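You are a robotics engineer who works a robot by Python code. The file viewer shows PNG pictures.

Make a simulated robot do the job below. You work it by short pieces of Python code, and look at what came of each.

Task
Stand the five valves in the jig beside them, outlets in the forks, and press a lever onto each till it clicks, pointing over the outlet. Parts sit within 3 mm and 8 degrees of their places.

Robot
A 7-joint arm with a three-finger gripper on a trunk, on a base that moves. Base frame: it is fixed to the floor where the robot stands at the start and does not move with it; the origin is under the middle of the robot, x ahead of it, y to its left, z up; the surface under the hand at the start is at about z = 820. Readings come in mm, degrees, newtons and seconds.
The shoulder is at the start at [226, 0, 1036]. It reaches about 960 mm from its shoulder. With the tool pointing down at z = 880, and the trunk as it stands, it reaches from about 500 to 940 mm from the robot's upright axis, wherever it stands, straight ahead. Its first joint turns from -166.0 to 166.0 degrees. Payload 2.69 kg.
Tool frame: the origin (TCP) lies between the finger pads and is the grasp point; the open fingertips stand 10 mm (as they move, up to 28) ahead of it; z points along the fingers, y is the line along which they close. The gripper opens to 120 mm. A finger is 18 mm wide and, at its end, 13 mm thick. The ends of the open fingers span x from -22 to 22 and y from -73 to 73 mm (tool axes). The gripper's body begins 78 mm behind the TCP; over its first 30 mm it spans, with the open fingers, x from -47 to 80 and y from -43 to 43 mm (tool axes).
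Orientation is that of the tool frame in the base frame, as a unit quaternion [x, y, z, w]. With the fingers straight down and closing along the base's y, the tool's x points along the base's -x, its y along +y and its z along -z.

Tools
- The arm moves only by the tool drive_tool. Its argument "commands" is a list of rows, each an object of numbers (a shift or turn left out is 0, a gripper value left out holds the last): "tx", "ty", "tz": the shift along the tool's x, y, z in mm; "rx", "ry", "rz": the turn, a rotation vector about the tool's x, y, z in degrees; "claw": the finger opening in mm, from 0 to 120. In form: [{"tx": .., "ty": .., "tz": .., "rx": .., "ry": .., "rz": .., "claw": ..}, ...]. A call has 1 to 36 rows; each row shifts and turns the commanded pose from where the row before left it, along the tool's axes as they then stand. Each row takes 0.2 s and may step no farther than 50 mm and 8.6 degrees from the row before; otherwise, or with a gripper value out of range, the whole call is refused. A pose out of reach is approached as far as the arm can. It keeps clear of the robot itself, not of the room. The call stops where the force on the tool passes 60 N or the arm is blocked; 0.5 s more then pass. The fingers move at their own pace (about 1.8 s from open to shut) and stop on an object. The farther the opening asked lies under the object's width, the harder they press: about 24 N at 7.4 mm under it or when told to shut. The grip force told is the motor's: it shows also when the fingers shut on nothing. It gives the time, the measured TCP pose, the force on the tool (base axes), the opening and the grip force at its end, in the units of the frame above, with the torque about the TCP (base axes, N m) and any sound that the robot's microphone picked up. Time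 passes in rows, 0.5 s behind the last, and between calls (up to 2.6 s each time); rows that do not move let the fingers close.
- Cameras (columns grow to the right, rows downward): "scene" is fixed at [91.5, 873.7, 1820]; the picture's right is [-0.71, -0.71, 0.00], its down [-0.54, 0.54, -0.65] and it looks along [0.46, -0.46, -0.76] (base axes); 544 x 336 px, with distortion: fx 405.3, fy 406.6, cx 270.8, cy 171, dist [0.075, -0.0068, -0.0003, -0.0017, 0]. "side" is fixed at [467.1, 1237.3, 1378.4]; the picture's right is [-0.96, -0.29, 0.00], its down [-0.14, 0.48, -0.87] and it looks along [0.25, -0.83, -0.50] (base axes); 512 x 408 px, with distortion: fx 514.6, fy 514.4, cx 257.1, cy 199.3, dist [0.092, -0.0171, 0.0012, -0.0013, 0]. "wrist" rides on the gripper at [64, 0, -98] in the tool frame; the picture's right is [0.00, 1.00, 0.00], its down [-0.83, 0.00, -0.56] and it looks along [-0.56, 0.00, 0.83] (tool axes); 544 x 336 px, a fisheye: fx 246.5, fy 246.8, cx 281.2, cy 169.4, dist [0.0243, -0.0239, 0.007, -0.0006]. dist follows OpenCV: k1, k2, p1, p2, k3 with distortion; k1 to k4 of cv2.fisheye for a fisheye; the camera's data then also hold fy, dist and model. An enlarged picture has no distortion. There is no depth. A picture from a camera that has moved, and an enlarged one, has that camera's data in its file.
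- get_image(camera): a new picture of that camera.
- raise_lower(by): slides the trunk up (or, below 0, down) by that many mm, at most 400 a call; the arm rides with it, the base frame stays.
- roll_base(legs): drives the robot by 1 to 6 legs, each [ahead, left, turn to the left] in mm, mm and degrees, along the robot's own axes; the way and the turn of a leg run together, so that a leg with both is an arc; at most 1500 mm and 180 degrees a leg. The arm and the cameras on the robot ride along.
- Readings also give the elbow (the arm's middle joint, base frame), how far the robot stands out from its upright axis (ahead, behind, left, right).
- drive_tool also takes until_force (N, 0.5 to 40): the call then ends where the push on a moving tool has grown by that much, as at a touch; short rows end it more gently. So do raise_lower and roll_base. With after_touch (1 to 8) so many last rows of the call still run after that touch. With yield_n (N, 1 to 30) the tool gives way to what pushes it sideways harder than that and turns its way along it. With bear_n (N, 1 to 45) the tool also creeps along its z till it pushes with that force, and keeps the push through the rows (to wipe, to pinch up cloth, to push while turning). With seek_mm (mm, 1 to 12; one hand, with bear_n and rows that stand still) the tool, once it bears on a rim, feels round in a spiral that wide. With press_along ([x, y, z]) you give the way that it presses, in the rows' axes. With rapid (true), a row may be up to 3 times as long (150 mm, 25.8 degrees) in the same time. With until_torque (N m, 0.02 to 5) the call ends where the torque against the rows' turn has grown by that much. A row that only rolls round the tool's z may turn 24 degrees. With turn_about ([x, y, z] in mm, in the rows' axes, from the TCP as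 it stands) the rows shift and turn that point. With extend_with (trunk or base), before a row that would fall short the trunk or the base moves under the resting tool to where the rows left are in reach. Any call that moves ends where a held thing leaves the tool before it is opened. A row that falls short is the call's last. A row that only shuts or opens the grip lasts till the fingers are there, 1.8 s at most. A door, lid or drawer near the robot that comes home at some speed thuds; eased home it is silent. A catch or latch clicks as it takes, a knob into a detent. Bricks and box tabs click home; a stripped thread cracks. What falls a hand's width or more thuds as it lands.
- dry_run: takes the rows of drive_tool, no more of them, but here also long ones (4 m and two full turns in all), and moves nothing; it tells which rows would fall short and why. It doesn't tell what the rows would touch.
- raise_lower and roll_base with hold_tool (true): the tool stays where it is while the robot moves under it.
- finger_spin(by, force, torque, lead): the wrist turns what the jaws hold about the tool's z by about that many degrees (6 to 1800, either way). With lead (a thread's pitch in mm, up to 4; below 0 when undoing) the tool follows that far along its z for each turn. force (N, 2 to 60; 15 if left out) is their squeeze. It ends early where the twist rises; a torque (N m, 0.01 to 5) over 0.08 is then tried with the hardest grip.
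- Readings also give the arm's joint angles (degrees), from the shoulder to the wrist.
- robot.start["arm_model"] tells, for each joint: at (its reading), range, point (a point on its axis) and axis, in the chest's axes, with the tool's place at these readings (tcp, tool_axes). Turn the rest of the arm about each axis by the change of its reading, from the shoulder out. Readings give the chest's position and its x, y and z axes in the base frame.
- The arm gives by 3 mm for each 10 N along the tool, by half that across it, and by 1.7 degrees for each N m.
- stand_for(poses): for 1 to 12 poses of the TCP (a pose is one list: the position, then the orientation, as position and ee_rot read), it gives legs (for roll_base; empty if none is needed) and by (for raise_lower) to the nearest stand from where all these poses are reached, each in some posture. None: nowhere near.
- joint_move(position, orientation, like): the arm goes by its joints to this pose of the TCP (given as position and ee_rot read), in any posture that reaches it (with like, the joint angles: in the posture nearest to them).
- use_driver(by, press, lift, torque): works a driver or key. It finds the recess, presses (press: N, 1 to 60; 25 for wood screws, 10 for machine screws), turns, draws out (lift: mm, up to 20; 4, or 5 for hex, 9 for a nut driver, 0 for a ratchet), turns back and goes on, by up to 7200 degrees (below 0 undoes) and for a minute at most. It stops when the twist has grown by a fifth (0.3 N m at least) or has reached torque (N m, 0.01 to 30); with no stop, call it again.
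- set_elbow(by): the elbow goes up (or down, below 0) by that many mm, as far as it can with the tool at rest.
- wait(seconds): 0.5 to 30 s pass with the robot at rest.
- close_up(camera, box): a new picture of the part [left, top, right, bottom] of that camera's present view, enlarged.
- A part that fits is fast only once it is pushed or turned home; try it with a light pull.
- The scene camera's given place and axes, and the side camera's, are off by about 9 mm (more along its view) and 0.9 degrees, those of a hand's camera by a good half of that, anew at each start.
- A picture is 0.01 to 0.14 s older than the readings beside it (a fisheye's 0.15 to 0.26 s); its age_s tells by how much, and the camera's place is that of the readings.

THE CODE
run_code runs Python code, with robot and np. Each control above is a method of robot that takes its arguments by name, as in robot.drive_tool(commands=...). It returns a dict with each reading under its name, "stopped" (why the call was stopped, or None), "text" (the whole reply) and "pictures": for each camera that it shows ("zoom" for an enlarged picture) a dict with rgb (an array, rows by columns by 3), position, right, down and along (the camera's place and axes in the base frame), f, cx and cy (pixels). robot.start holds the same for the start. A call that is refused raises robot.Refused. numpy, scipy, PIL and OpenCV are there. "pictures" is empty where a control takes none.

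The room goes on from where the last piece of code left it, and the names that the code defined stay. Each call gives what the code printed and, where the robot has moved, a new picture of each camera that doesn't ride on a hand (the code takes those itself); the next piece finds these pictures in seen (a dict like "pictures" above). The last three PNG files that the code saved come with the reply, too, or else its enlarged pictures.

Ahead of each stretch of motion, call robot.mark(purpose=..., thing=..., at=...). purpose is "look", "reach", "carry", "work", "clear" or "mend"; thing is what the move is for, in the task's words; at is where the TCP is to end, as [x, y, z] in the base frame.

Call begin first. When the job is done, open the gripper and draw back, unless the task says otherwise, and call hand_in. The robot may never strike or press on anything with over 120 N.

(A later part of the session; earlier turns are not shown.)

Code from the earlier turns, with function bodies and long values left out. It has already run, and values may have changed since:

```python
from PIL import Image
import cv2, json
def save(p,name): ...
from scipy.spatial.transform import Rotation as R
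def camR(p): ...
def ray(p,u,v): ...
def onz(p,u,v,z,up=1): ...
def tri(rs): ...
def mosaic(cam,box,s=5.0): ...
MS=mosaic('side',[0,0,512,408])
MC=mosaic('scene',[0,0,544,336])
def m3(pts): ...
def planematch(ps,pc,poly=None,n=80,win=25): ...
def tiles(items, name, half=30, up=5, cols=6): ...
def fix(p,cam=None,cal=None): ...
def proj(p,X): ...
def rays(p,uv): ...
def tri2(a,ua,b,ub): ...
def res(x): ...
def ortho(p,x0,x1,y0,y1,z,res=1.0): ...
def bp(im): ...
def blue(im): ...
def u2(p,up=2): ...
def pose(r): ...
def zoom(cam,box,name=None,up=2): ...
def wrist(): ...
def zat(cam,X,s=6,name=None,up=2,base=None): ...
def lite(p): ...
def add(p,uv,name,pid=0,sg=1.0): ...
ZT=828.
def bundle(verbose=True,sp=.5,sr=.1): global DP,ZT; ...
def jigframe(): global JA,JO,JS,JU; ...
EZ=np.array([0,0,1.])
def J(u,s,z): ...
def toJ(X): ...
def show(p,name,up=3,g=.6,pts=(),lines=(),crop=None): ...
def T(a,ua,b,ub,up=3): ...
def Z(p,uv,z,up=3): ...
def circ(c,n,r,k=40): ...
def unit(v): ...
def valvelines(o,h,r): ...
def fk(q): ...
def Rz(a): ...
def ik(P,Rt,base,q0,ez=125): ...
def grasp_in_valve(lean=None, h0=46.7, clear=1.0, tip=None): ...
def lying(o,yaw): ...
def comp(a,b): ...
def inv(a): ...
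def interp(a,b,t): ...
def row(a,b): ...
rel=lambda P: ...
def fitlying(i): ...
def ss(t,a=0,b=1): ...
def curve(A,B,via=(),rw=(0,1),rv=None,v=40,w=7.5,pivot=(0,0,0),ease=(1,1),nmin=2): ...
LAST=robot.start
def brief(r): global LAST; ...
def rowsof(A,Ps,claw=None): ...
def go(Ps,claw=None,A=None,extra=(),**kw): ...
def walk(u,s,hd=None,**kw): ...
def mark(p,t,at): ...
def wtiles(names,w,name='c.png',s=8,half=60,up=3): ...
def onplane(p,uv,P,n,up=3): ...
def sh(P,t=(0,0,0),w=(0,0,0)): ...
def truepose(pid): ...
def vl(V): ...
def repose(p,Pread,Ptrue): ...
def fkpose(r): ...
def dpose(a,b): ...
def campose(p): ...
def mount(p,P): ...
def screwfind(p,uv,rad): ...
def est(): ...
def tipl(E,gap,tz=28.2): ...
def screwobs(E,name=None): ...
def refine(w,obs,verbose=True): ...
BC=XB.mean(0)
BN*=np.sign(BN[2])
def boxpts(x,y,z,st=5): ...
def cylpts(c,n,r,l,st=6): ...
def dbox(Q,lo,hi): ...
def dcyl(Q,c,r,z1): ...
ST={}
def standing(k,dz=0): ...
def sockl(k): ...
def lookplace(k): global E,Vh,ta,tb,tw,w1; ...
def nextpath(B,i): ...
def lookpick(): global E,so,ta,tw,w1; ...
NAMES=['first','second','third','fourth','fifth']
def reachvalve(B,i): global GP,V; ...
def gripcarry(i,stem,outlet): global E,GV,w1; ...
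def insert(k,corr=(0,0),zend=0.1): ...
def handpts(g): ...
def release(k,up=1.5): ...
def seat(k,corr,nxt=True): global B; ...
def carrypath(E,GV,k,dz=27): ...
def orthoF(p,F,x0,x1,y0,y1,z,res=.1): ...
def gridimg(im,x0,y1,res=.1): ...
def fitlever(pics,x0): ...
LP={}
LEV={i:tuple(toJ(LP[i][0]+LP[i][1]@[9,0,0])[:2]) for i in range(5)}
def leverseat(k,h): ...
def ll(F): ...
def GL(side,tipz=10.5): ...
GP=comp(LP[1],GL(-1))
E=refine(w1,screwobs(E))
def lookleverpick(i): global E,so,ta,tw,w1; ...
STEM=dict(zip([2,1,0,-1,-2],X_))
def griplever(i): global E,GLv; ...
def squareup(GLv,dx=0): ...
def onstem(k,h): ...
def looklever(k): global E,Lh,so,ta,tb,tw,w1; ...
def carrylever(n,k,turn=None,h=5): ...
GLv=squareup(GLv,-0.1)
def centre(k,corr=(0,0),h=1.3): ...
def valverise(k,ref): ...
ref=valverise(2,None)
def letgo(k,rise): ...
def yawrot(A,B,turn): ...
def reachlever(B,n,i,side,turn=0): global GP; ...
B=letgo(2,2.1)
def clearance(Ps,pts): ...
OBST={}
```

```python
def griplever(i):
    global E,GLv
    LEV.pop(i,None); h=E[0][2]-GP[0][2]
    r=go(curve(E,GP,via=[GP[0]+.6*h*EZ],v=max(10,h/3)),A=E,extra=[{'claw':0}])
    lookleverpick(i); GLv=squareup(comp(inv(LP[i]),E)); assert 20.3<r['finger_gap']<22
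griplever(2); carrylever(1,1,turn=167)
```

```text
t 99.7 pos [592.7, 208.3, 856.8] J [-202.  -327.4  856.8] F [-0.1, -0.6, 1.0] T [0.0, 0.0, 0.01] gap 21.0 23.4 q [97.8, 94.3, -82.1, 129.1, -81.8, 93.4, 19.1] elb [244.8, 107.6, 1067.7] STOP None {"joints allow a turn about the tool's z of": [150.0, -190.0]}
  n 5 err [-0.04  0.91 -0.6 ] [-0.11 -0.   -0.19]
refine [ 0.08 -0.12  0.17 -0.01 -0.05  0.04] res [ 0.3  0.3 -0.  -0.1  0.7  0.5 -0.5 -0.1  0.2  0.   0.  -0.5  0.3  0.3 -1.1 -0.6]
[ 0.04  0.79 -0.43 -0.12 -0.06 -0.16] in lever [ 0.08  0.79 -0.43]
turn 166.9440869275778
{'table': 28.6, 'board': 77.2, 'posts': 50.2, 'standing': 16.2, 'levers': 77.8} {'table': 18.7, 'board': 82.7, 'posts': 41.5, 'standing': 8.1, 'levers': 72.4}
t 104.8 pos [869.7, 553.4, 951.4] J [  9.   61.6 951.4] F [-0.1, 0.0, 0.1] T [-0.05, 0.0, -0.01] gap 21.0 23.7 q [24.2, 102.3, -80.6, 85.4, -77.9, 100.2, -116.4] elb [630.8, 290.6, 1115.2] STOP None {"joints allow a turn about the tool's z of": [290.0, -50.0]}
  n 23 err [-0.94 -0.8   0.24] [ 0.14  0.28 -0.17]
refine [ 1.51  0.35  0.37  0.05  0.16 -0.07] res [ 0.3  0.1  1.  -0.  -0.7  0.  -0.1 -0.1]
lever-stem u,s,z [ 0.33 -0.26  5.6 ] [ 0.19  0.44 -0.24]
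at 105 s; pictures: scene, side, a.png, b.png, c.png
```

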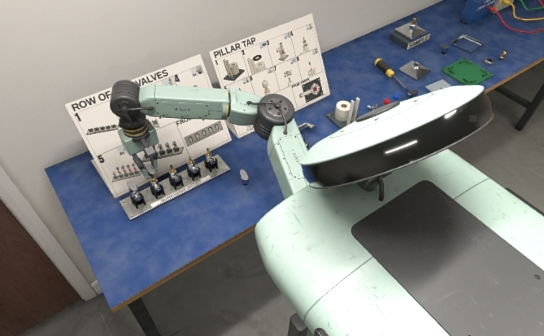

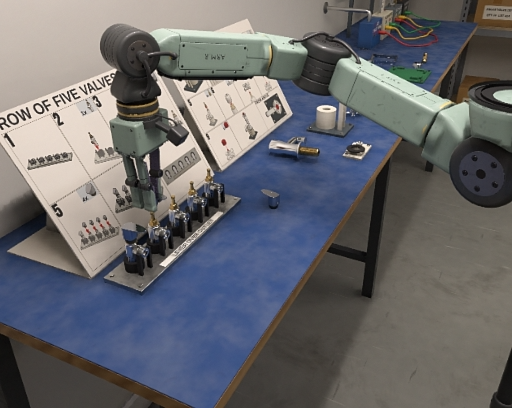

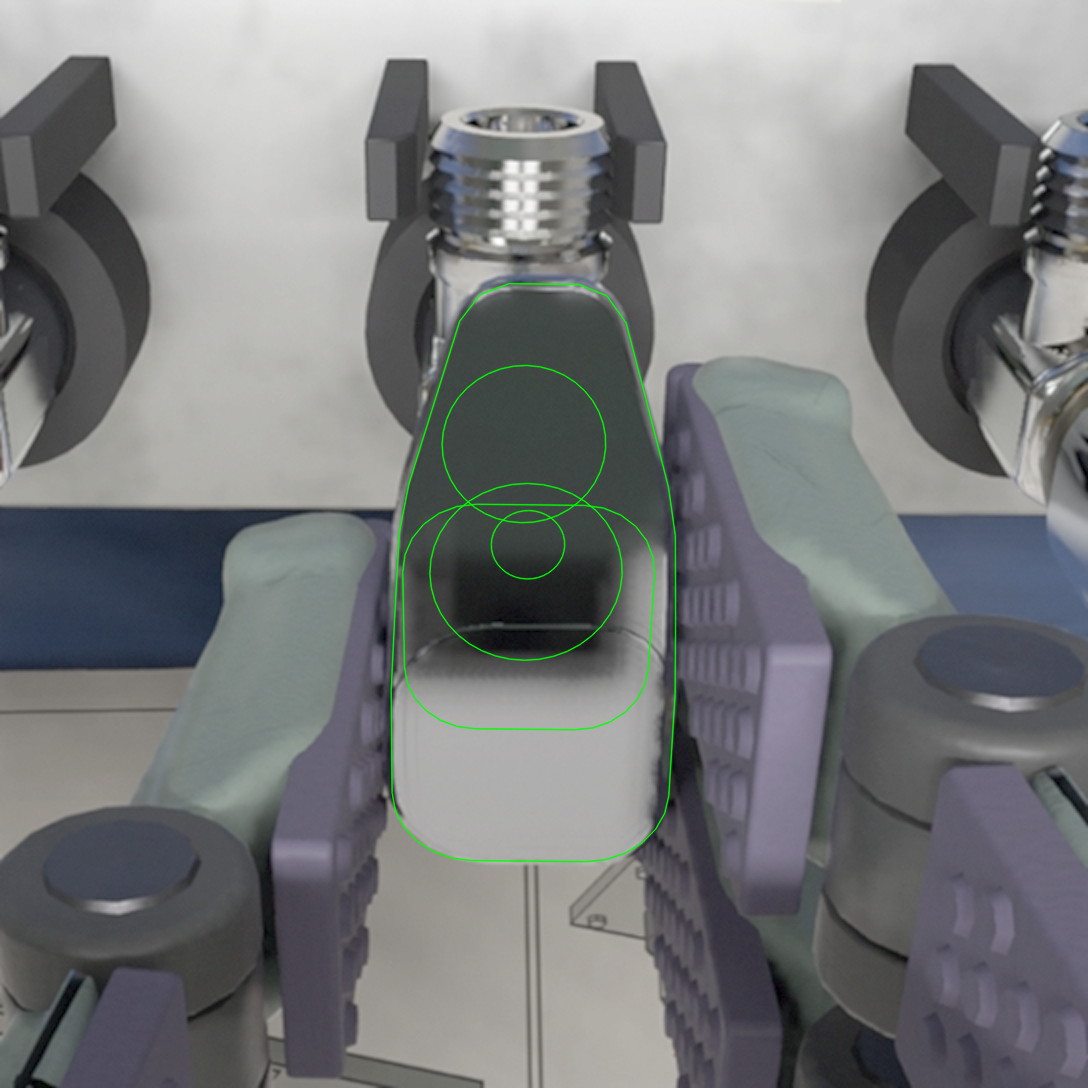

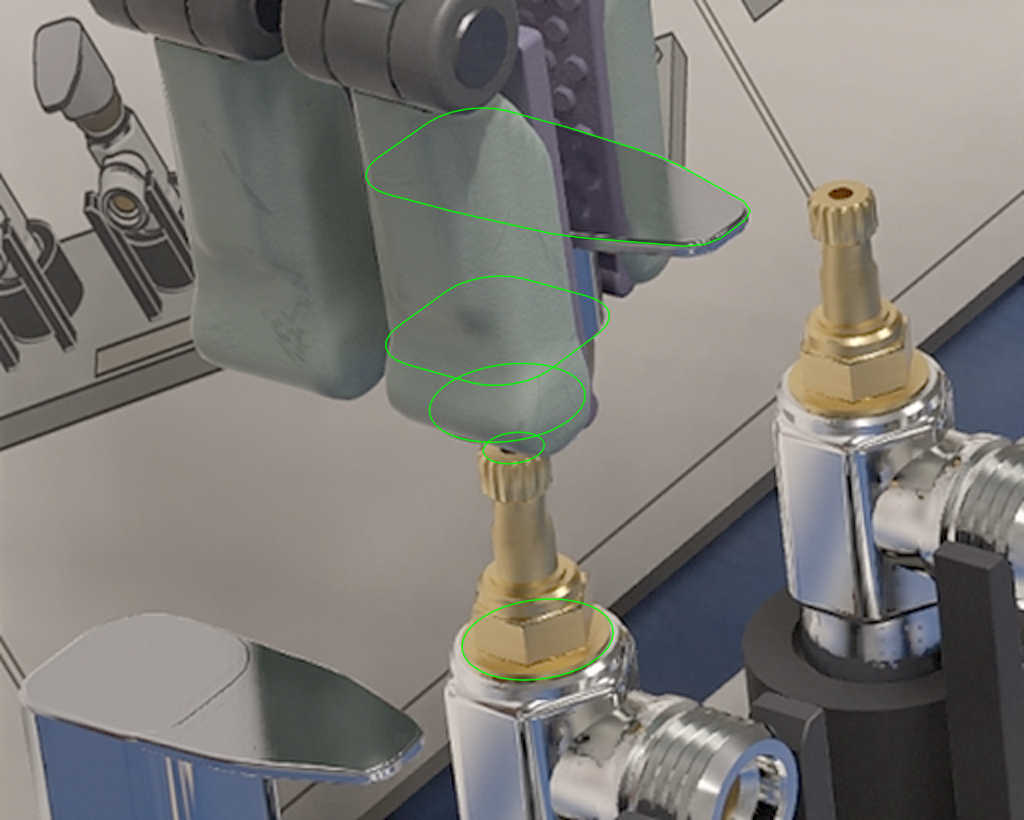

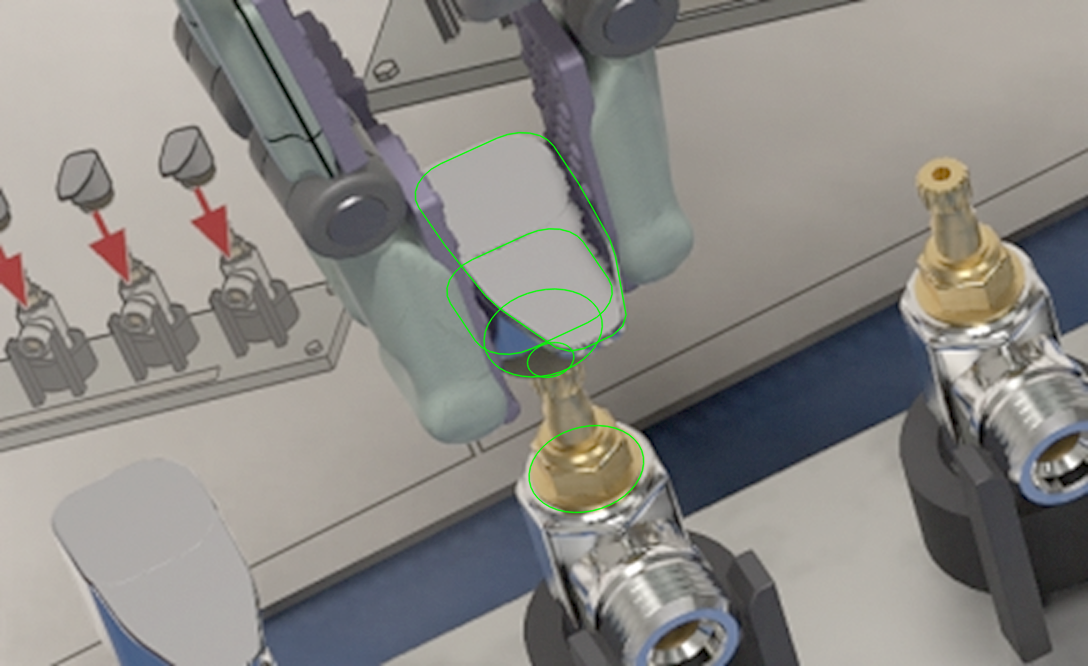

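```python
def press(n,k,corr=(0,0)):
    global rise
    g=comp(inv(sh(Lh,w=corr[0]*JU+corr[1]*JS)),E); h0=Lh[0][2]-STEM[k][2]
    mark('work',NAMES[n]+' lever',comp(onstem(k,-24),GLv)[0]); rise=None
    hs=([h0-2] if h0>3.6 else [])+[1,-1,-3.5,-7,-11,-15,-18,-20.5]
    r=go([comp(onstem(k,h),g) for h in hs],A=E,until_force=8); looklever(k)
    if r['stopped']: return
    d=Lh[0][2]-STEM[k][2]+33
    r=go([sh(E,w=-z*EZ) for z in np.linspace(0,d,9)[1:]],A=E,until_force=25); looklever(k)
    if r['stopped'] or 'snap' not in str(r.get('heard')): return
    ref=valverise(k,None); go([sh(E,w=z*EZ) for z in (5,9.5,11.5)],A=E); looklever(k); rise=valverise(k,ref)
press(1,1,(-0.2,0))
```

```text
t 107.1 pos [870.6, 554.7, 926.0] J [  9.7  63.  926. ] F [0.5, 0.0, -0.5] T [-0.03, -0.04, -0.01] gap 21.0 24.1 q [24.6, 100.5, -82.4, 87.4, -79.8, 98.2, -116.0] elb [632.4, 287.1, 1108.6] STOP None {"joints allow a turn about the tool's z of": [290.0, -50.0]}
  n 9 err [-0.23  0.54  0.33] [-0.24 -0.03  0.4 ]
refine [-0.1   0.46 -0.17  0.03  0.1  -0.05] res [ 0.1 -0.   0.8 -0.3 -0.5  0.1 -0.1  0.1]
lever-stem u,s,z [ -0.33   0.78 -20.34] [-0.21  0.07  0.35]
t 108.9 pos [869.4, 553.1, 923.2] J [  8.8  61.2 923.2] F [-0.9, -1.6, 18.0] T [-0.11, 0.1, 0.05] gap 21.0 23.7 q [24.9, 100.1, -82.7, 87.8, -80.4, 97.6, -115.8] elb [633.2, 287.4, 1102.2] STOP None {"joints allow a turn about the tool's z of": [290.0, -50.0], 'heard': 'snap'}
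  n 8 err [-1.1  -2.06 10.04] [ 0.04 -0.57  0.05]
refine [ 0.87  1.29 -1.   -0.06  0.18 -0.12] res [-0.1 -0.1  0.9 -0.1 -0.6  0.2  0.2 -0.2]
lever-stem u,s,z [ -0.16   0.02 -23.97] [-0.22 -0.31  0.28]
t 109.9 pos [869.2, 554.0, 923.8] J [  8.4  62.1 923.8] F [0.2, -0.4, -1.7] T [-0.03, 0.01, -0.01] gap 21.0 23.9 q [24.9, 100.4, -82.5, 87.7, -80.1, 97.8, -115.9] elb [631.4, 289.0, 1106.8] STOP None {"joints allow a turn about the tool's z of": [290.0, -50.0]}
  n 3 err [-1.07 -0.39 -9.9 ] [-0.04  0.06  0.12]
refine [ 1.65  0.42  0.01 -0.03  0.05 -0.09] res [ 0.1 -0.2  1.  -0.2 -0.5  0.1 -0.2  0. ]
lever-stem u,s,z [  0.34   0.1  -22.35] [-0.28 -0.21  0.31]
valve rose 1.9 match 0.96
at 110 s; pictures: scene, side, b.png, c.png, d.png
```

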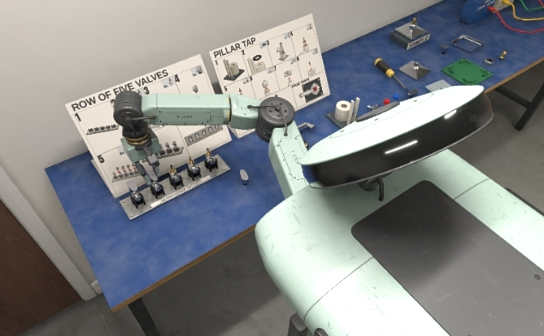

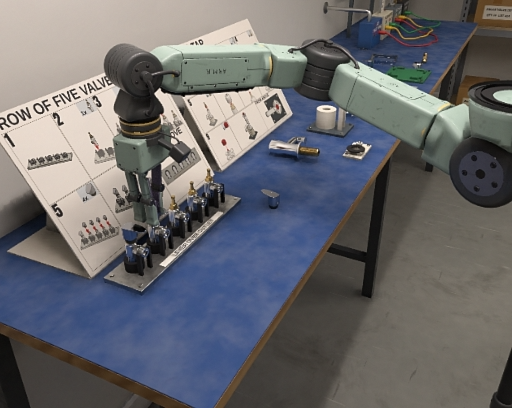

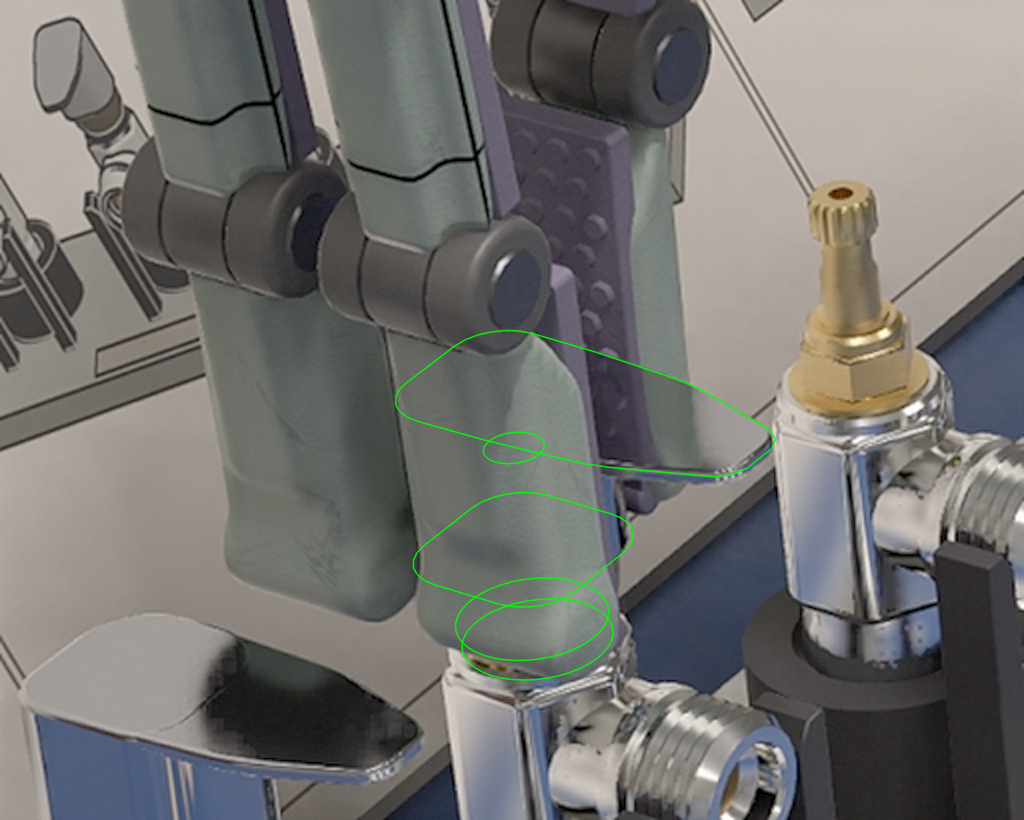

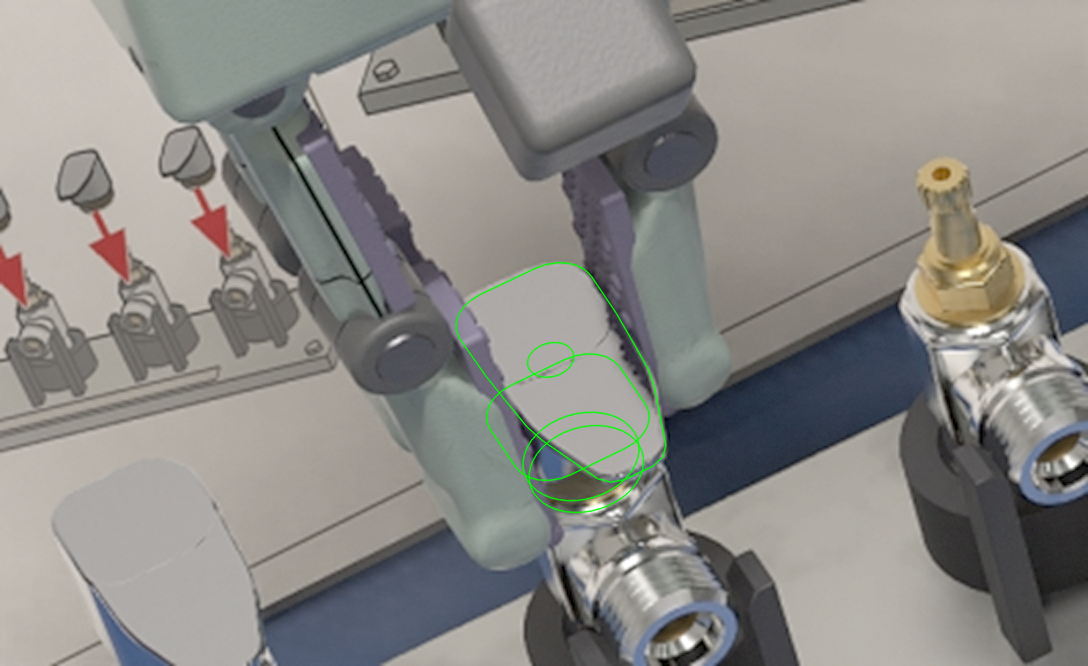

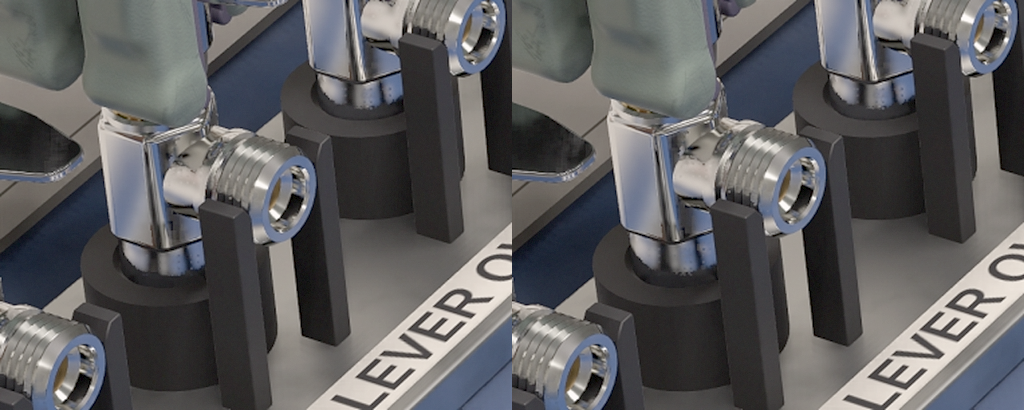

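```python
B=letgo(1,rise); reachlever(B,2,0,-1)
show(zat('side',STEM[1]-20*EZ,5),'b.png',2,.6,lines=ll(onstem(1,-24))+vl(standing(1))[-1:]);
```

```text
t 111.5 pos [869.6, 554.5, 952.6] J [  8.7  62.6 952.6] F [0.0, -0.1, 0.0] T [0.01, 0.0, 0.03] gap 35.1 0.0 q [24.3, 102.5, -80.7, 86.0, -78.3, 99.9, -116.4] elb [629.4, 289.0, 1118.7] STOP None {"joints allow a turn about the tool's z of": [290.0, -50.0]}
turn -15.280547972630014
{'table': 24.4, 'board': 80.3, 'posts': 51.8, 'standing': 11.6, 'levers': 686.1}
t 114.0 pos [707.7, 337.0, 870.9] J [-111.8 -180.2  870.9] F [0.0, -0.3, 0.6] T [-0.02, -0.01, 0.0] gap 35.1 0.0 q [69.7, 96.1, -81.8, 122.2, -80.2, 93.4, -111.3] elb [419.6, 114.9, 1077.4] STOP None {"joints allow a turn about the tool's z of": [240.0, -60.0]}
  n 10 err [-0.08  1.22 -0.5 ] [ 0.36  0.04 -0.05]
refine [-0.89 -0.2  -0.19 -0.05  0.01 -0.07] res [-0.6  0.3  0.6  0.  -0.6 -0.4  0.4 -0.1]
[-0.97  1.03 13.31  0.31  0.05 -0.12] in lever [-1.32  0.51 13.31]
at 114 s; pictures: scene, side, a.png, b.png
```

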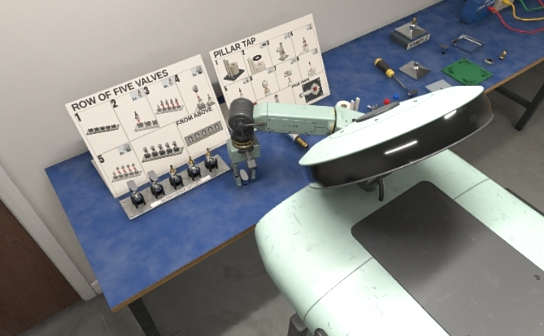

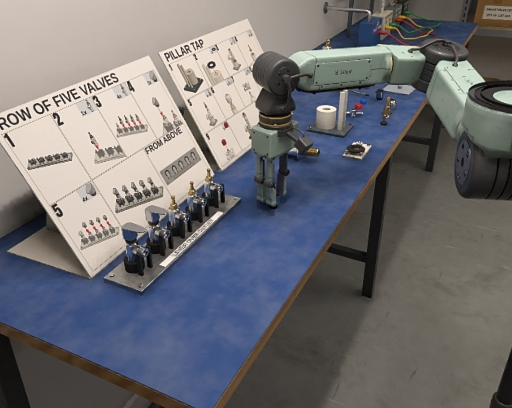

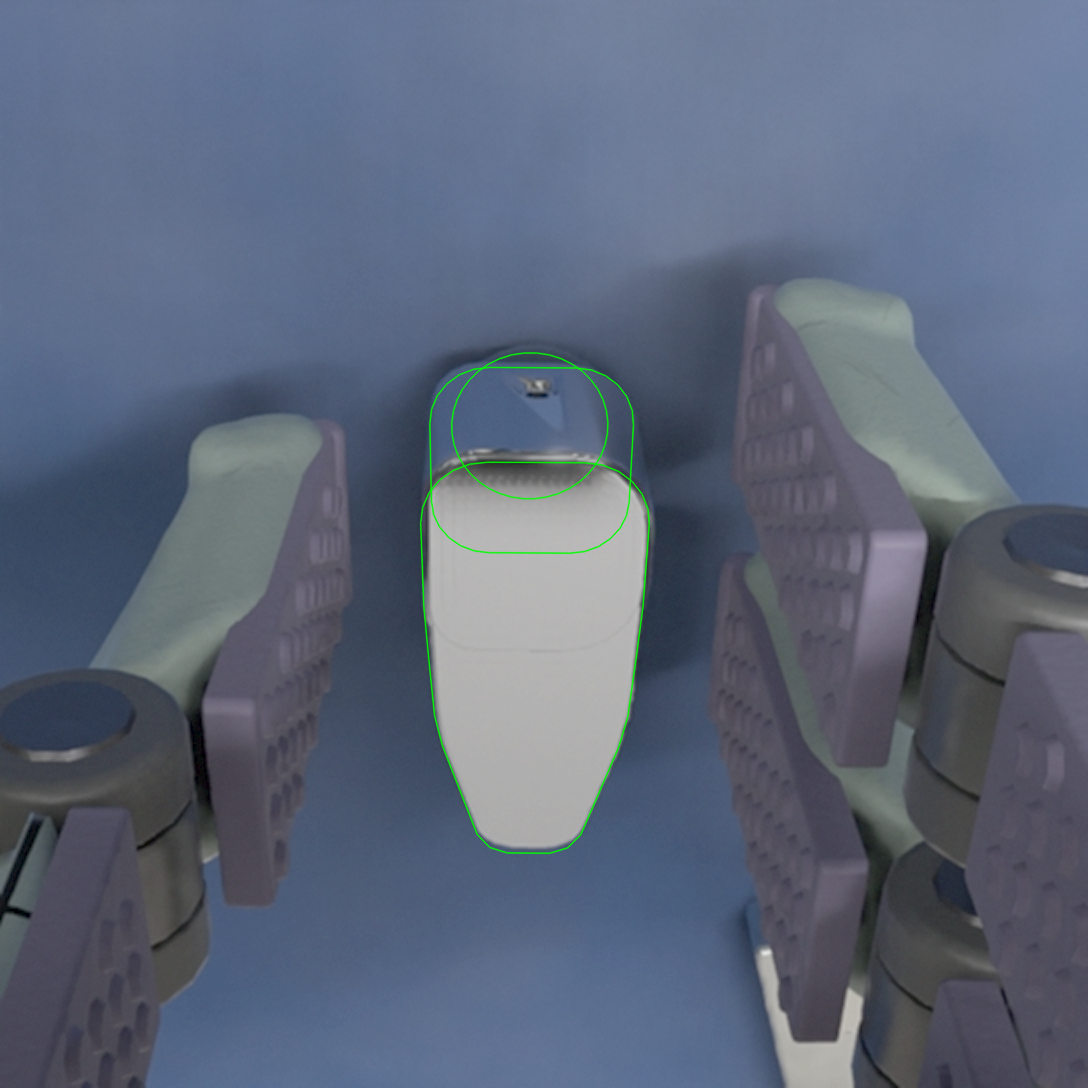

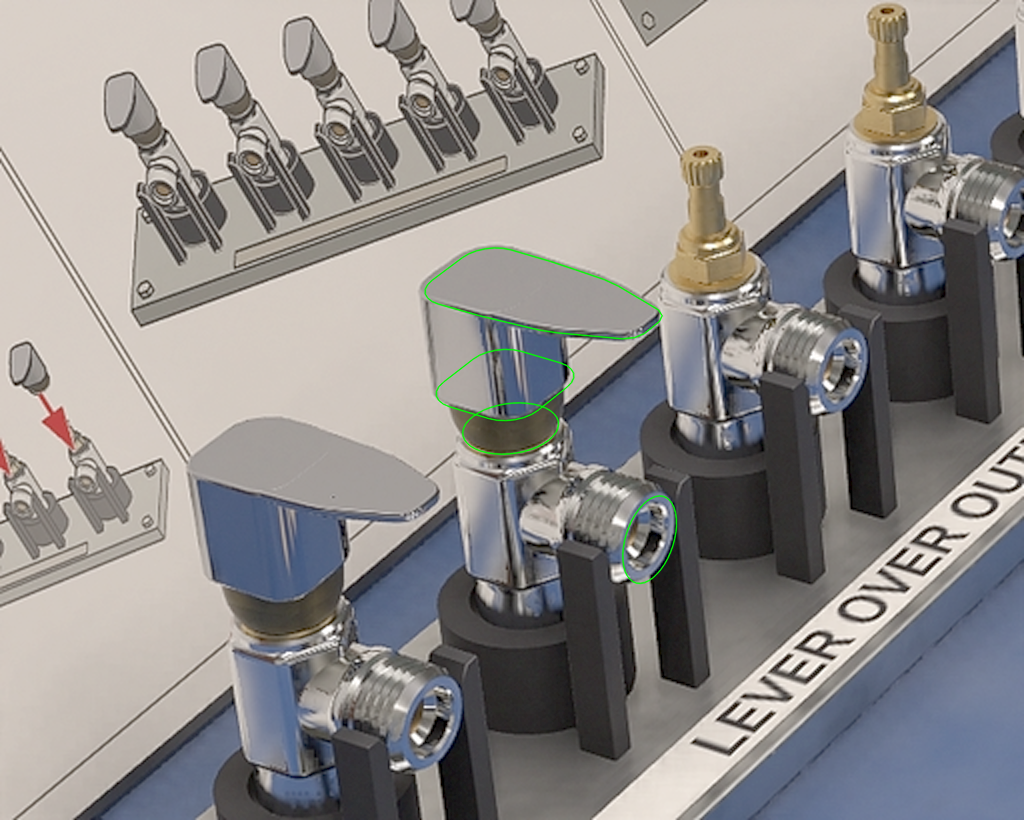

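```python
LP[0]=sh(LP[0],(-.4,0,0)); GP=comp(LP[0],GL(-1))
griplever(0); carrylever(2,0,turn=-165)
```

```text
t 115.9 pos [707.2, 335.0, 857.9] J [-111.9 -182.3  857.9] F [-0.1, -0.6, -0.2] T [0.0, 0.0, 0.01] gap 21.0 24.3 q [69.7, 95.4, -83.4, 122.7, -82.2, 92.5, -111.6] elb [420.5, 114.7, 1070.7] STOP None {"joints allow a turn about the tool's z of": [290.0, -60.0]}
  n 5 err [-0.22 -0.95  0.5 ] [-0.16 -0.2   0.29]
refine [ 0.55 -0.01 -0.18  0.03 -0.02  0.01] res [ 0.1 -0.1  0.9  0.  -0.6  0.1 -0.1 -0.1]
[ 0.33 -0.96  0.32 -0.13 -0.22  0.3 ] in lever [ 0.71 -0.73  0.32]
turn -165.32352872606185
{'table': 29.9, 'board': 80.2, 'posts': 50.8, 'standing': 17.0, 'levers': 687.9} {'table': 19.3, 'board': 83.9, 'posts': 41.5, 'standing': 8.3, 'levers': 709.1}
t 120.6 pos [859.2, 492.9, 951.5] J [  9.5   0.2 951.5] F [-0.5, 0.4, 0.4] T [-0.01, 0.03, -0.02] gap 21.0 23.5 q [33.7, 109.6, -87.0, 89.8, -69.9, 93.0, 57.5] elb [589.5, 252.2, 1156.6] STOP None {"joints allow a turn about the tool's z of": [120.0, -230.0]}
  n 22 err [ 0.05  0.13 -0.26] [ 0.22  0.19 -0.17]
refine [ 0.65 -0.06 -0.1  -0.05 -0.02 -0.03] res [ 0.3 -0.1  0.3 -0.4  0.3  0.7 -0.8 -0.4]
lever-stem u,s,z [0.55 0.28 4.63] [ 0.17  0.16 -0.2 ]
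at 121 s; pictures: scene, side, a.png, b.png, c.png
```

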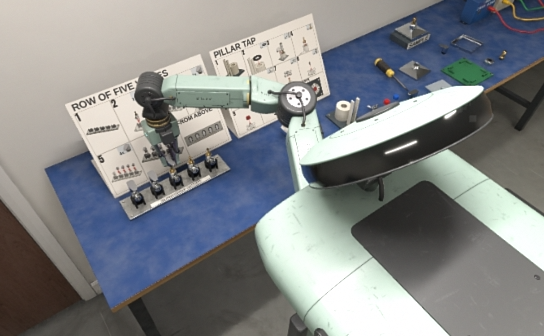

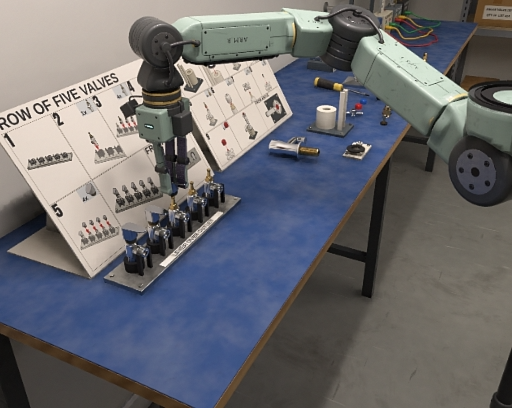

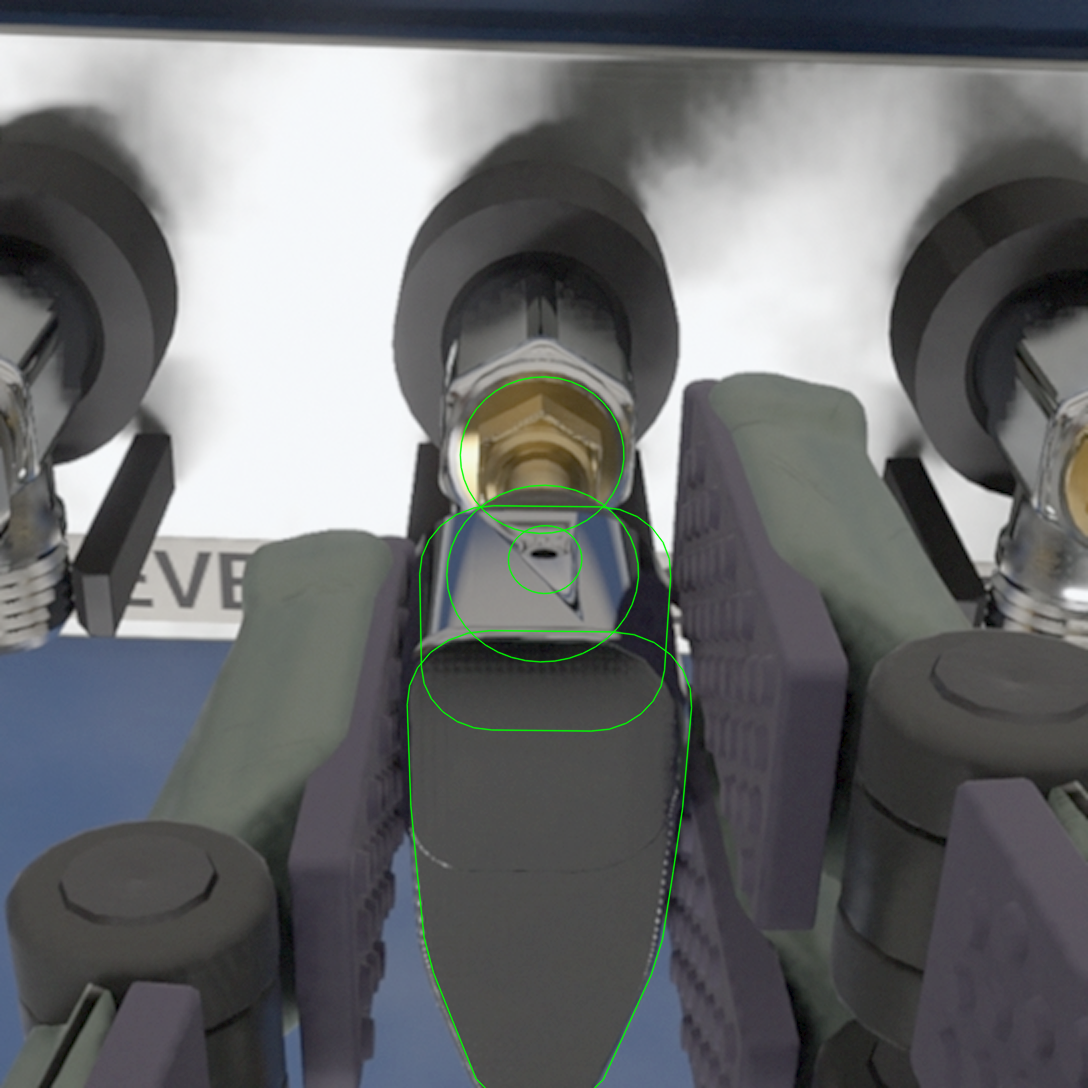

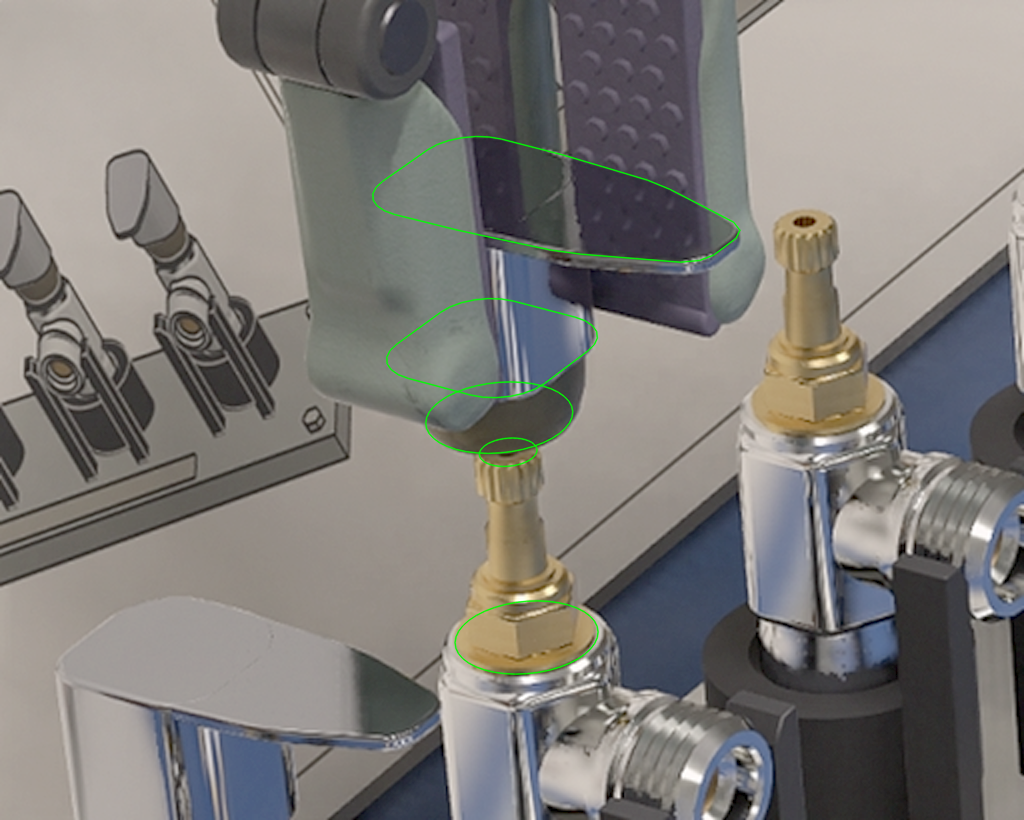

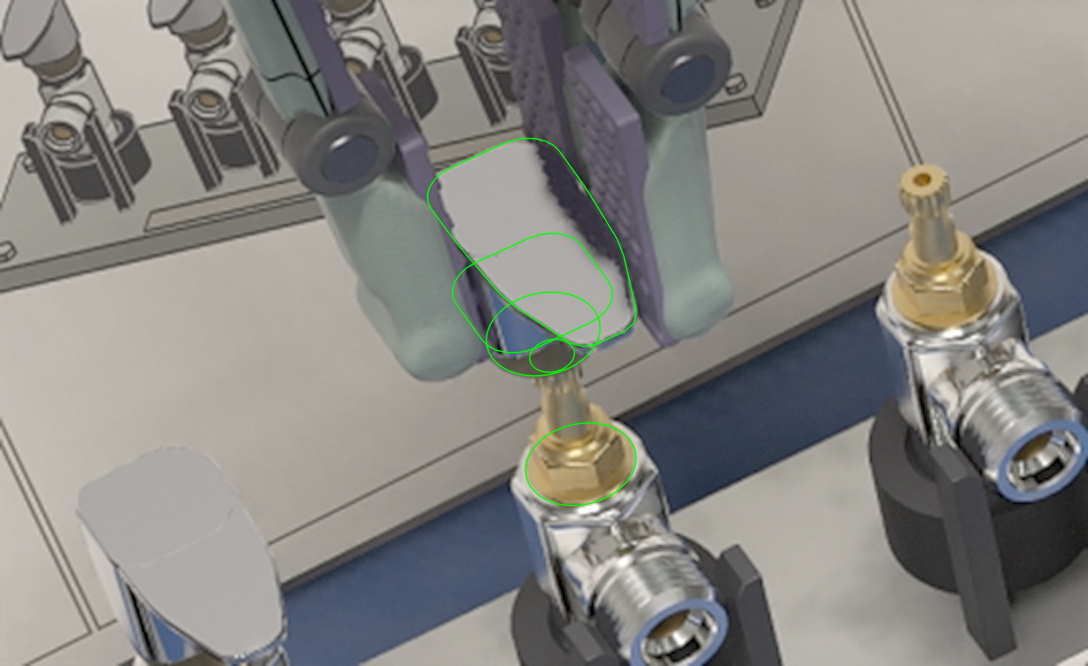

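```python
press(2,0,(-0.4,0))
if rise and rise>1: B=letgo(0,rise)
X_,e=tri2(fix(MS),m3([(1027,278),(1036,270),(1162,294),(982,123),(1075,224),(950,238)]),fix(MC),m3([(1057,305),(1073,297),(1208,325),(1208,325),(1240,205),(1133,185)])); print(np.c_[toJ(X_),e])
for ub,sb_ in [(-640,-540),(-620,-520),(-620,-600),(-620,-800)]:
    b=list(J(ub,sb_,0)[:2])+[JA]; print(ub,sb_)
    for nm,P in [('L3+',comp(LP[3],GL(1))),('L3-',comp(LP[3],GL(-1))),('k-1+',comp(onstem(-1,30),GL(1))),('k-2-',comp(onstem(-2,30),GL(-1))),('L4+',comp(LP[4],GL(1))),('L4-',comp(LP[4],GL(-1)))]:
        best=min((ik(*P,b,np.array([j1,105,-90,100,-68,92,j7])) for j7 in(-120,40) for j1 in(0,110)),key=lambda s:round(s[1],1)); print('  ',nm,best[0].round(0),round(best[1],1),toJ(best[2]).round(0))
```

```text
t 122.9 pos [859.1, 491.5, 926.1] J [  9.6  -1.2 926.1] F [0.0, 0.6, 0.3] T [-0.01, 0.03, 0.02] gap 21.0 24.0 q [34.0, 108.1, -88.8, 91.6, -71.9, 90.8, 58.2] elb [596.1, 249.9, 1146.2] STOP None {"joints allow a turn about the tool's z of": [120.0, -230.0]}
  n 9 err [-0.44 -1.2  -0.17] [-0.03 -0.13 -0.06]
refine [ 1.2   0.17 -0.22 -0.1   0.   -0.02] res [ 0.4  0.1 -0.  -0.4  0.5  0.3 -0.7 -0.1]
lever-stem u,s,z [  1.44  -0.95 -20.89] [-0.14 -0.13 -0.08]
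t 124.7 pos [858.7, 493.2, 923.3] J [  8.9   0.4 923.3] F [-0.4, -0.6, 15.7] T [0.02, 0.06, 0.02] gap 21.0 23.8 q [34.0, 107.8, -89.1, 92.0, -72.3, 90.2, 58.5] elb [592.5, 247.1, 1144.7] STOP None {"joints allow a turn about the tool's z of": [120.0, -230.0], 'heard': 'snap'}
  n 8 err [-1.6   1.53  9.54] [-0.04 -0.33  0.02]
refine [ 0.64 -0.55 -0.47  0.02  0.03 -0.02] res [ 0.3  0.1  0.5 -0.5  0.2  0.7 -0.9 -0.2]
lever-stem u,s,z [  0.52  -0.14 -23.93] [-0.16 -0.44 -0.07]
t 125.6 pos [858.6, 493.0, 925.9] J [  8.9   0.2 925.9] F [0.2, 0.2, -1.6] T [0.03, 0.0, 0.01] gap 21.0 23.4 q [34.0, 108.1, -88.9, 91.8, -71.8, 90.7, 58.3] elb [593.7, 247.7, 1147.5] STOP None {"joints allow a turn about the tool's z of": [120.0, -230.0]}
  n 3 err [-0.74  0.35 -8.43] [0.13 0.3  0.02]
refine [ 0.88 -0.21 -0.33 -0.02 -0.   -0.02] res [ 0.3  0.2  0.4 -0.3  0.3  0.3 -1.  -0.3]
lever-stem u,s,z [  0.43   0.05 -21.19] [-0.06 -0.14 -0.07]
valve rose 2.9 match 0.97
t 127.7 pos [859.2, 492.3, 952.9] J [  9.6  -0.4 952.9] F [-0.3, -0.7, -0.3] T [0.0, -0.01, -0.03] gap 35.5 0.0 q [33.8, 110.0, -87.1, 90.1, -69.9, 92.8, 57.6] elb [592.0, 255.1, 1161.9] STOP None {"joints allow a turn about the tool's z of": [120.0, -230.0]}
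[[ -101.87  -628.02   934.8     -0.42]
 [ -101.92  -652.75   934.89    -0.44]
 [ -184.25  -808.51   876.17     0.93]
 [ -152.66  -661.7   1024.71   229.87]
 [  -23.45 -1050.49   858.51     5.58]
 [  102.57  -979.27   845.4      3.17]]
-640 -540
   L3+ [106. 111. -99. 104. -71.  77. -92.] 0.0 [-473. -874. 1163.]
   L3- [ 106.  112. -100.  104.  -70.   76.   88.] 0.0 [-472. -872. 1167.]
   k-1+ [ -18.  110.  -95.   59.  -70.   96. -103.] 0.0 [-103. -402. 1159.]
   k-2- [ -6. 117. -99.  73. -62.  90.  78.] 0.0 [ -96. -470. 1195.]
   L4+ [  66.   95. -107.   11.  -73.   81.  -73.] 95.3 [-236. -854. 1060.]
   L4- [  66.   95. -104.   11.  -76.   81.  107.] 95.3 [-236. -854. 1060.]
-620 -520
   L3+ [108. 111. -99. 102. -71.  77. -96.] 0.0 [-468. -851. 1162.]
   L3- [ 108.  112. -100.  102.  -70.   76.   84.] 0.0 [-467. -850. 1167.]
   k-1+ [-13. 111. -92.  68. -70.  96. -98.] 0.0 [ -74. -411. 1164.]
   k-2- [ -2. 118. -96.  81. -61.  89.  81.] 0.0 [ -76. -475. 1204.]
   L4+ [  68.   95. -106.   11.  -74.   80.  -74.] 101.5 [-226. -840. 1060.]
   L4- [  68.   95. -109.   11.  -72.   80.  106.] 101.5 [-226. -840. 1060.]
-620 -600
   L3+ [111. 111. -94. 116. -73.  77. -83.] 0.0 [-480. -928. 1162.]
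   L3- [111. 112. -95. 116. -72.  77.  97.] 0.0 [-479. -927. 1166.]
   k-1+ [ -31.  109.  -99.   43.  -71.   98. -106.] 0.0 [-118. -394. 1149.]
   k-2- [ -17.  115. -101.   64.  -63.   92.   79.] 0.0 [ -90. -471. 1184.]
   L4+ [  65.   96. -107.   11.  -73.   87.  -72.] 46.6 [-211. -911. 1063.]
   L4- [  65.   96. -107.   11.  -72.   87.  108.] 46.6 [-211. -911. 1063.]
-620 -800
   L3+ [101. 110. -86. 140. -74.  78. -47.] 0.0 [ -424. -1139.  1160.]
   L3- [101. 110. -86. 140. -74.  77. 133.] 0.0 [ -424. -1137.  1164.]
   k-1+ [ -56.  103.  -93.   11.  -86.   89. -113.] 107.2 [-224. -490. 1112.]
   k-2- [ -54.  105. -109.   11.  -69.   93.   64.] 65.7 [-213. -497. 1117.]
   L4+ [  85.  110. -108.   73.  -66.   79.  -34.] 0.0 [ -330. -1139.  1146.]
   L4- [  85.  110. -109.   73.  -65.   78.  145.] 0.0 [ -328. -1137.  1150.]
at 128 s; pictures: scene, side, b.png, c.png, d.png
```

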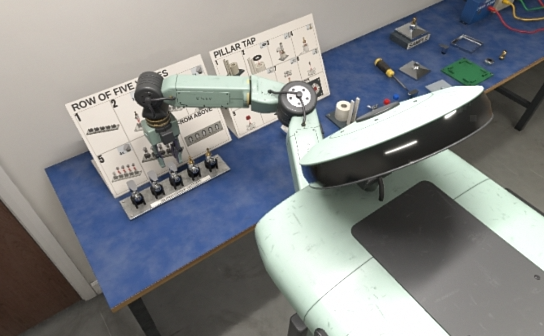

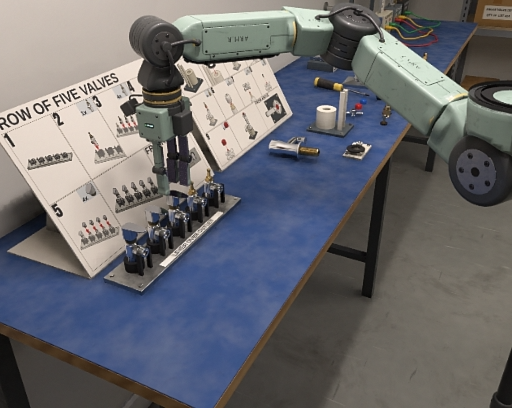

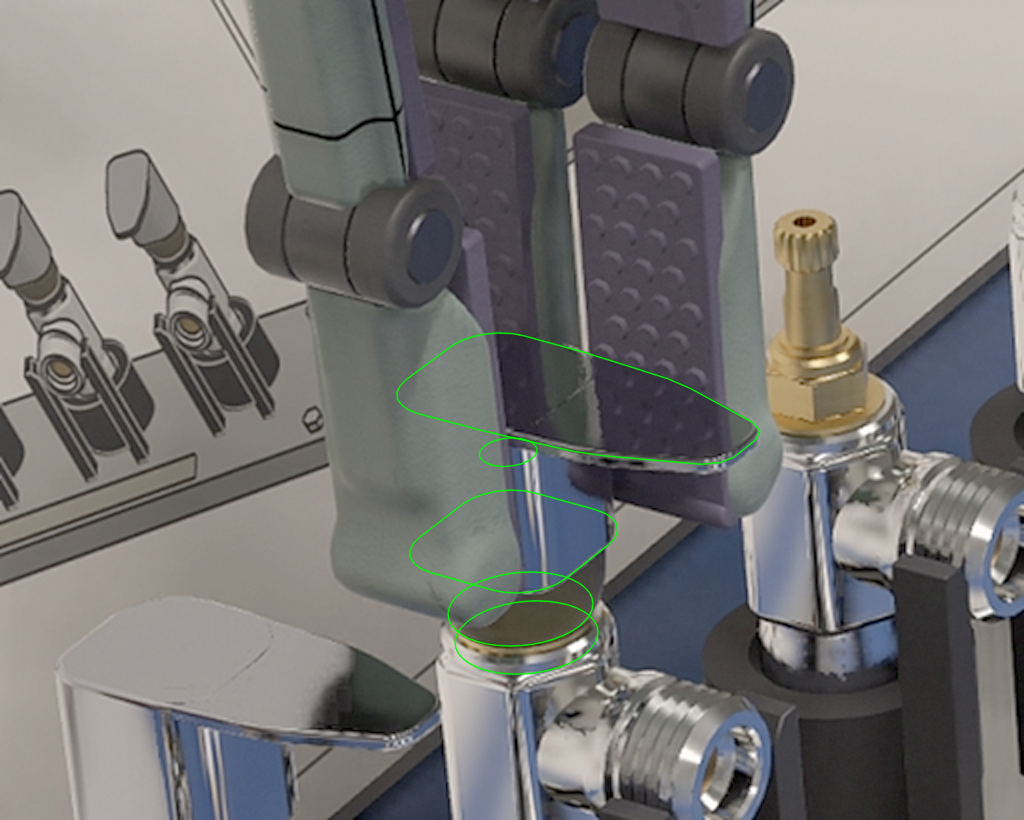

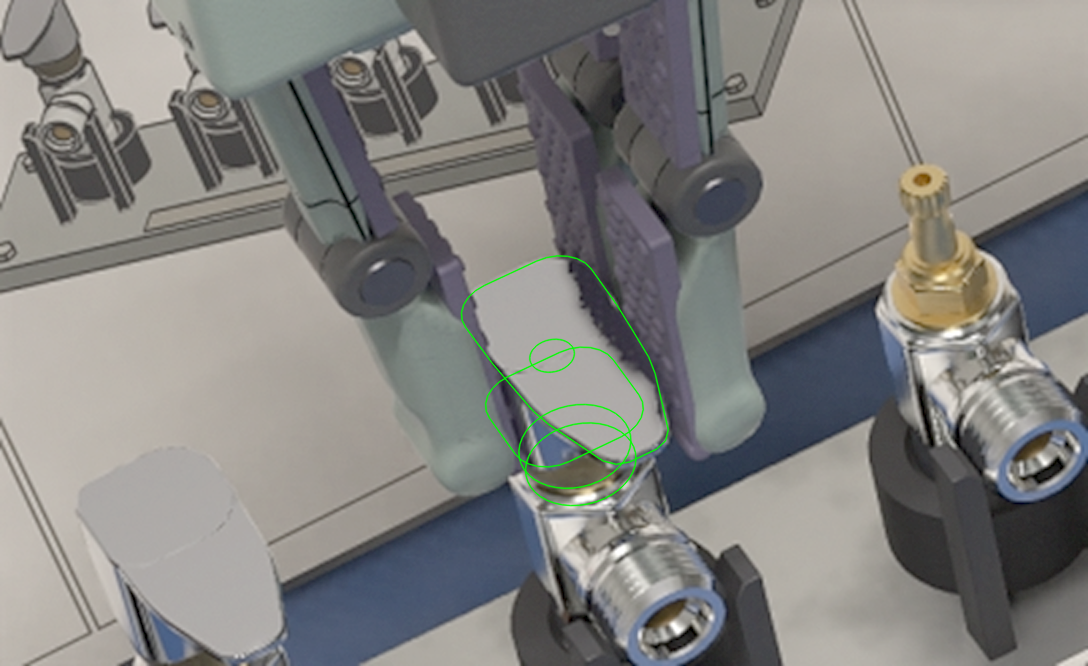

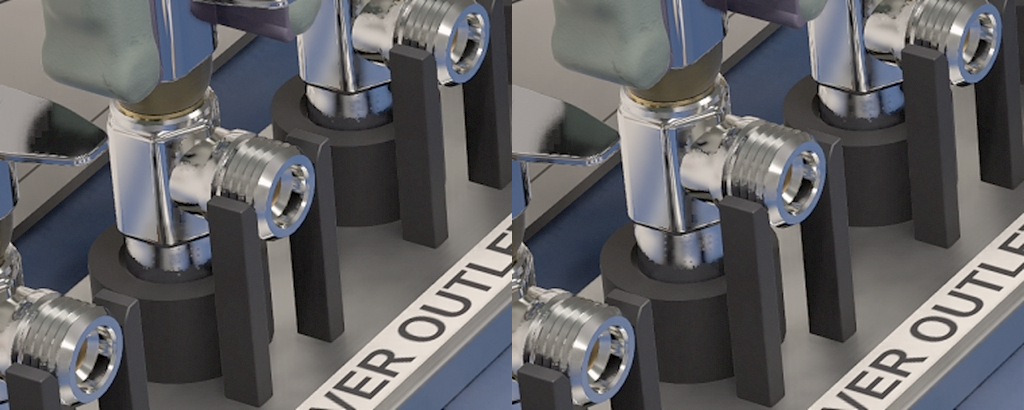

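```python
OBST={'fork':((-102,-640),22,936),'pillar':((-55,-640),32,880),'tap':((-40,-460),85,865),'head':((-184,-808),16,878),'shroud':((-190,-875),20,860),'shower':((-30,-1052),60,862),'ring':((-195,-500),50,855)}
GP=comp(LP[3],GL(-1)); step=J(-660,-485,0)-np.r_[LAST['robot x, y, heading'][:2],0]
H=sh(GP,w=125*EZ-step)
Ps=curve(B,H,via=[B[0]+35*EZ-30*JU-30*JS,J(-60,-400,990)],rv=yawrot(B,H,-95),v=48,w=8.3); c=clearance([B]+Ps+[sh(H,w=step*t) for t in np.linspace(.1,1,10)],handpts(35)); print(len(Ps),c); assert min(c.values())>8
mark('reach','fourth lever',GP[0]); go(Ps,A=B); walk(-660,-485)
lookleverpick(3)
show(zat('side',STEM[0]-20*EZ,4),'b.png',2,.6,lines=ll(onstem(0,-24))+vl(standing(0))[-1:]);
```

```text
turn -94.37166582157728
17 {'table': 106.1, 'board': 81.5, 'posts': 52.3, 'standing': 11.8, 'levers': 104.4, 'fork': 37.4, 'pillar': 101.0, 'tap': 91.5, 'head': 76.1, 'shroud': 94.1, 'shower': 107.6, 'ring': 99.6}
t 131.5 pos [548.1, -46.7, 984.8] J [-200.4 -586.2  984.8] F [0.5, -0.4, -0.2] T [0.02, -0.02, -0.01] gap 35.5 0.1 q [99.9, 108.8, -83.0, 82.7, -71.8, 99.2, 79.9] elb [240.3, 129.6, 1154.1] STOP None {"joints allow a turn about the tool's z of": [40.0, -250.0]}
  n 17 err [ 1.58 -0.85  2.4 ] [0.25 0.05 0.17]
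t 134.9 pos [554.4, -415.0, 985.3] J [-128.6 -947.5  985.3] F [-1.2, -0.7, -0.1] T [0.01, 0.03, -0.01] gap 35.5 0.1 q [99.8, 108.8, -83.1, 82.8, -71.9, 99.2, 79.9] elb [248.5, -237.6, 1152.2] STOP None {}
[108.4, 134.2, -10.3]
refine [-0.38 -1.25 -0.5   0.07 -0.07 -0.01] res [ 0.1 -0.4 -0.6  0.1  0.5 -0.1  0.5 -0.4 -0.8  0.2 -0.5  0.1]
[ -3.64  -3.07 127.39   0.25   0.07   0.07] in lever [ -3.89   2.74 127.39]
at 135 s; pictures: scene, side, a.png, b.png
```

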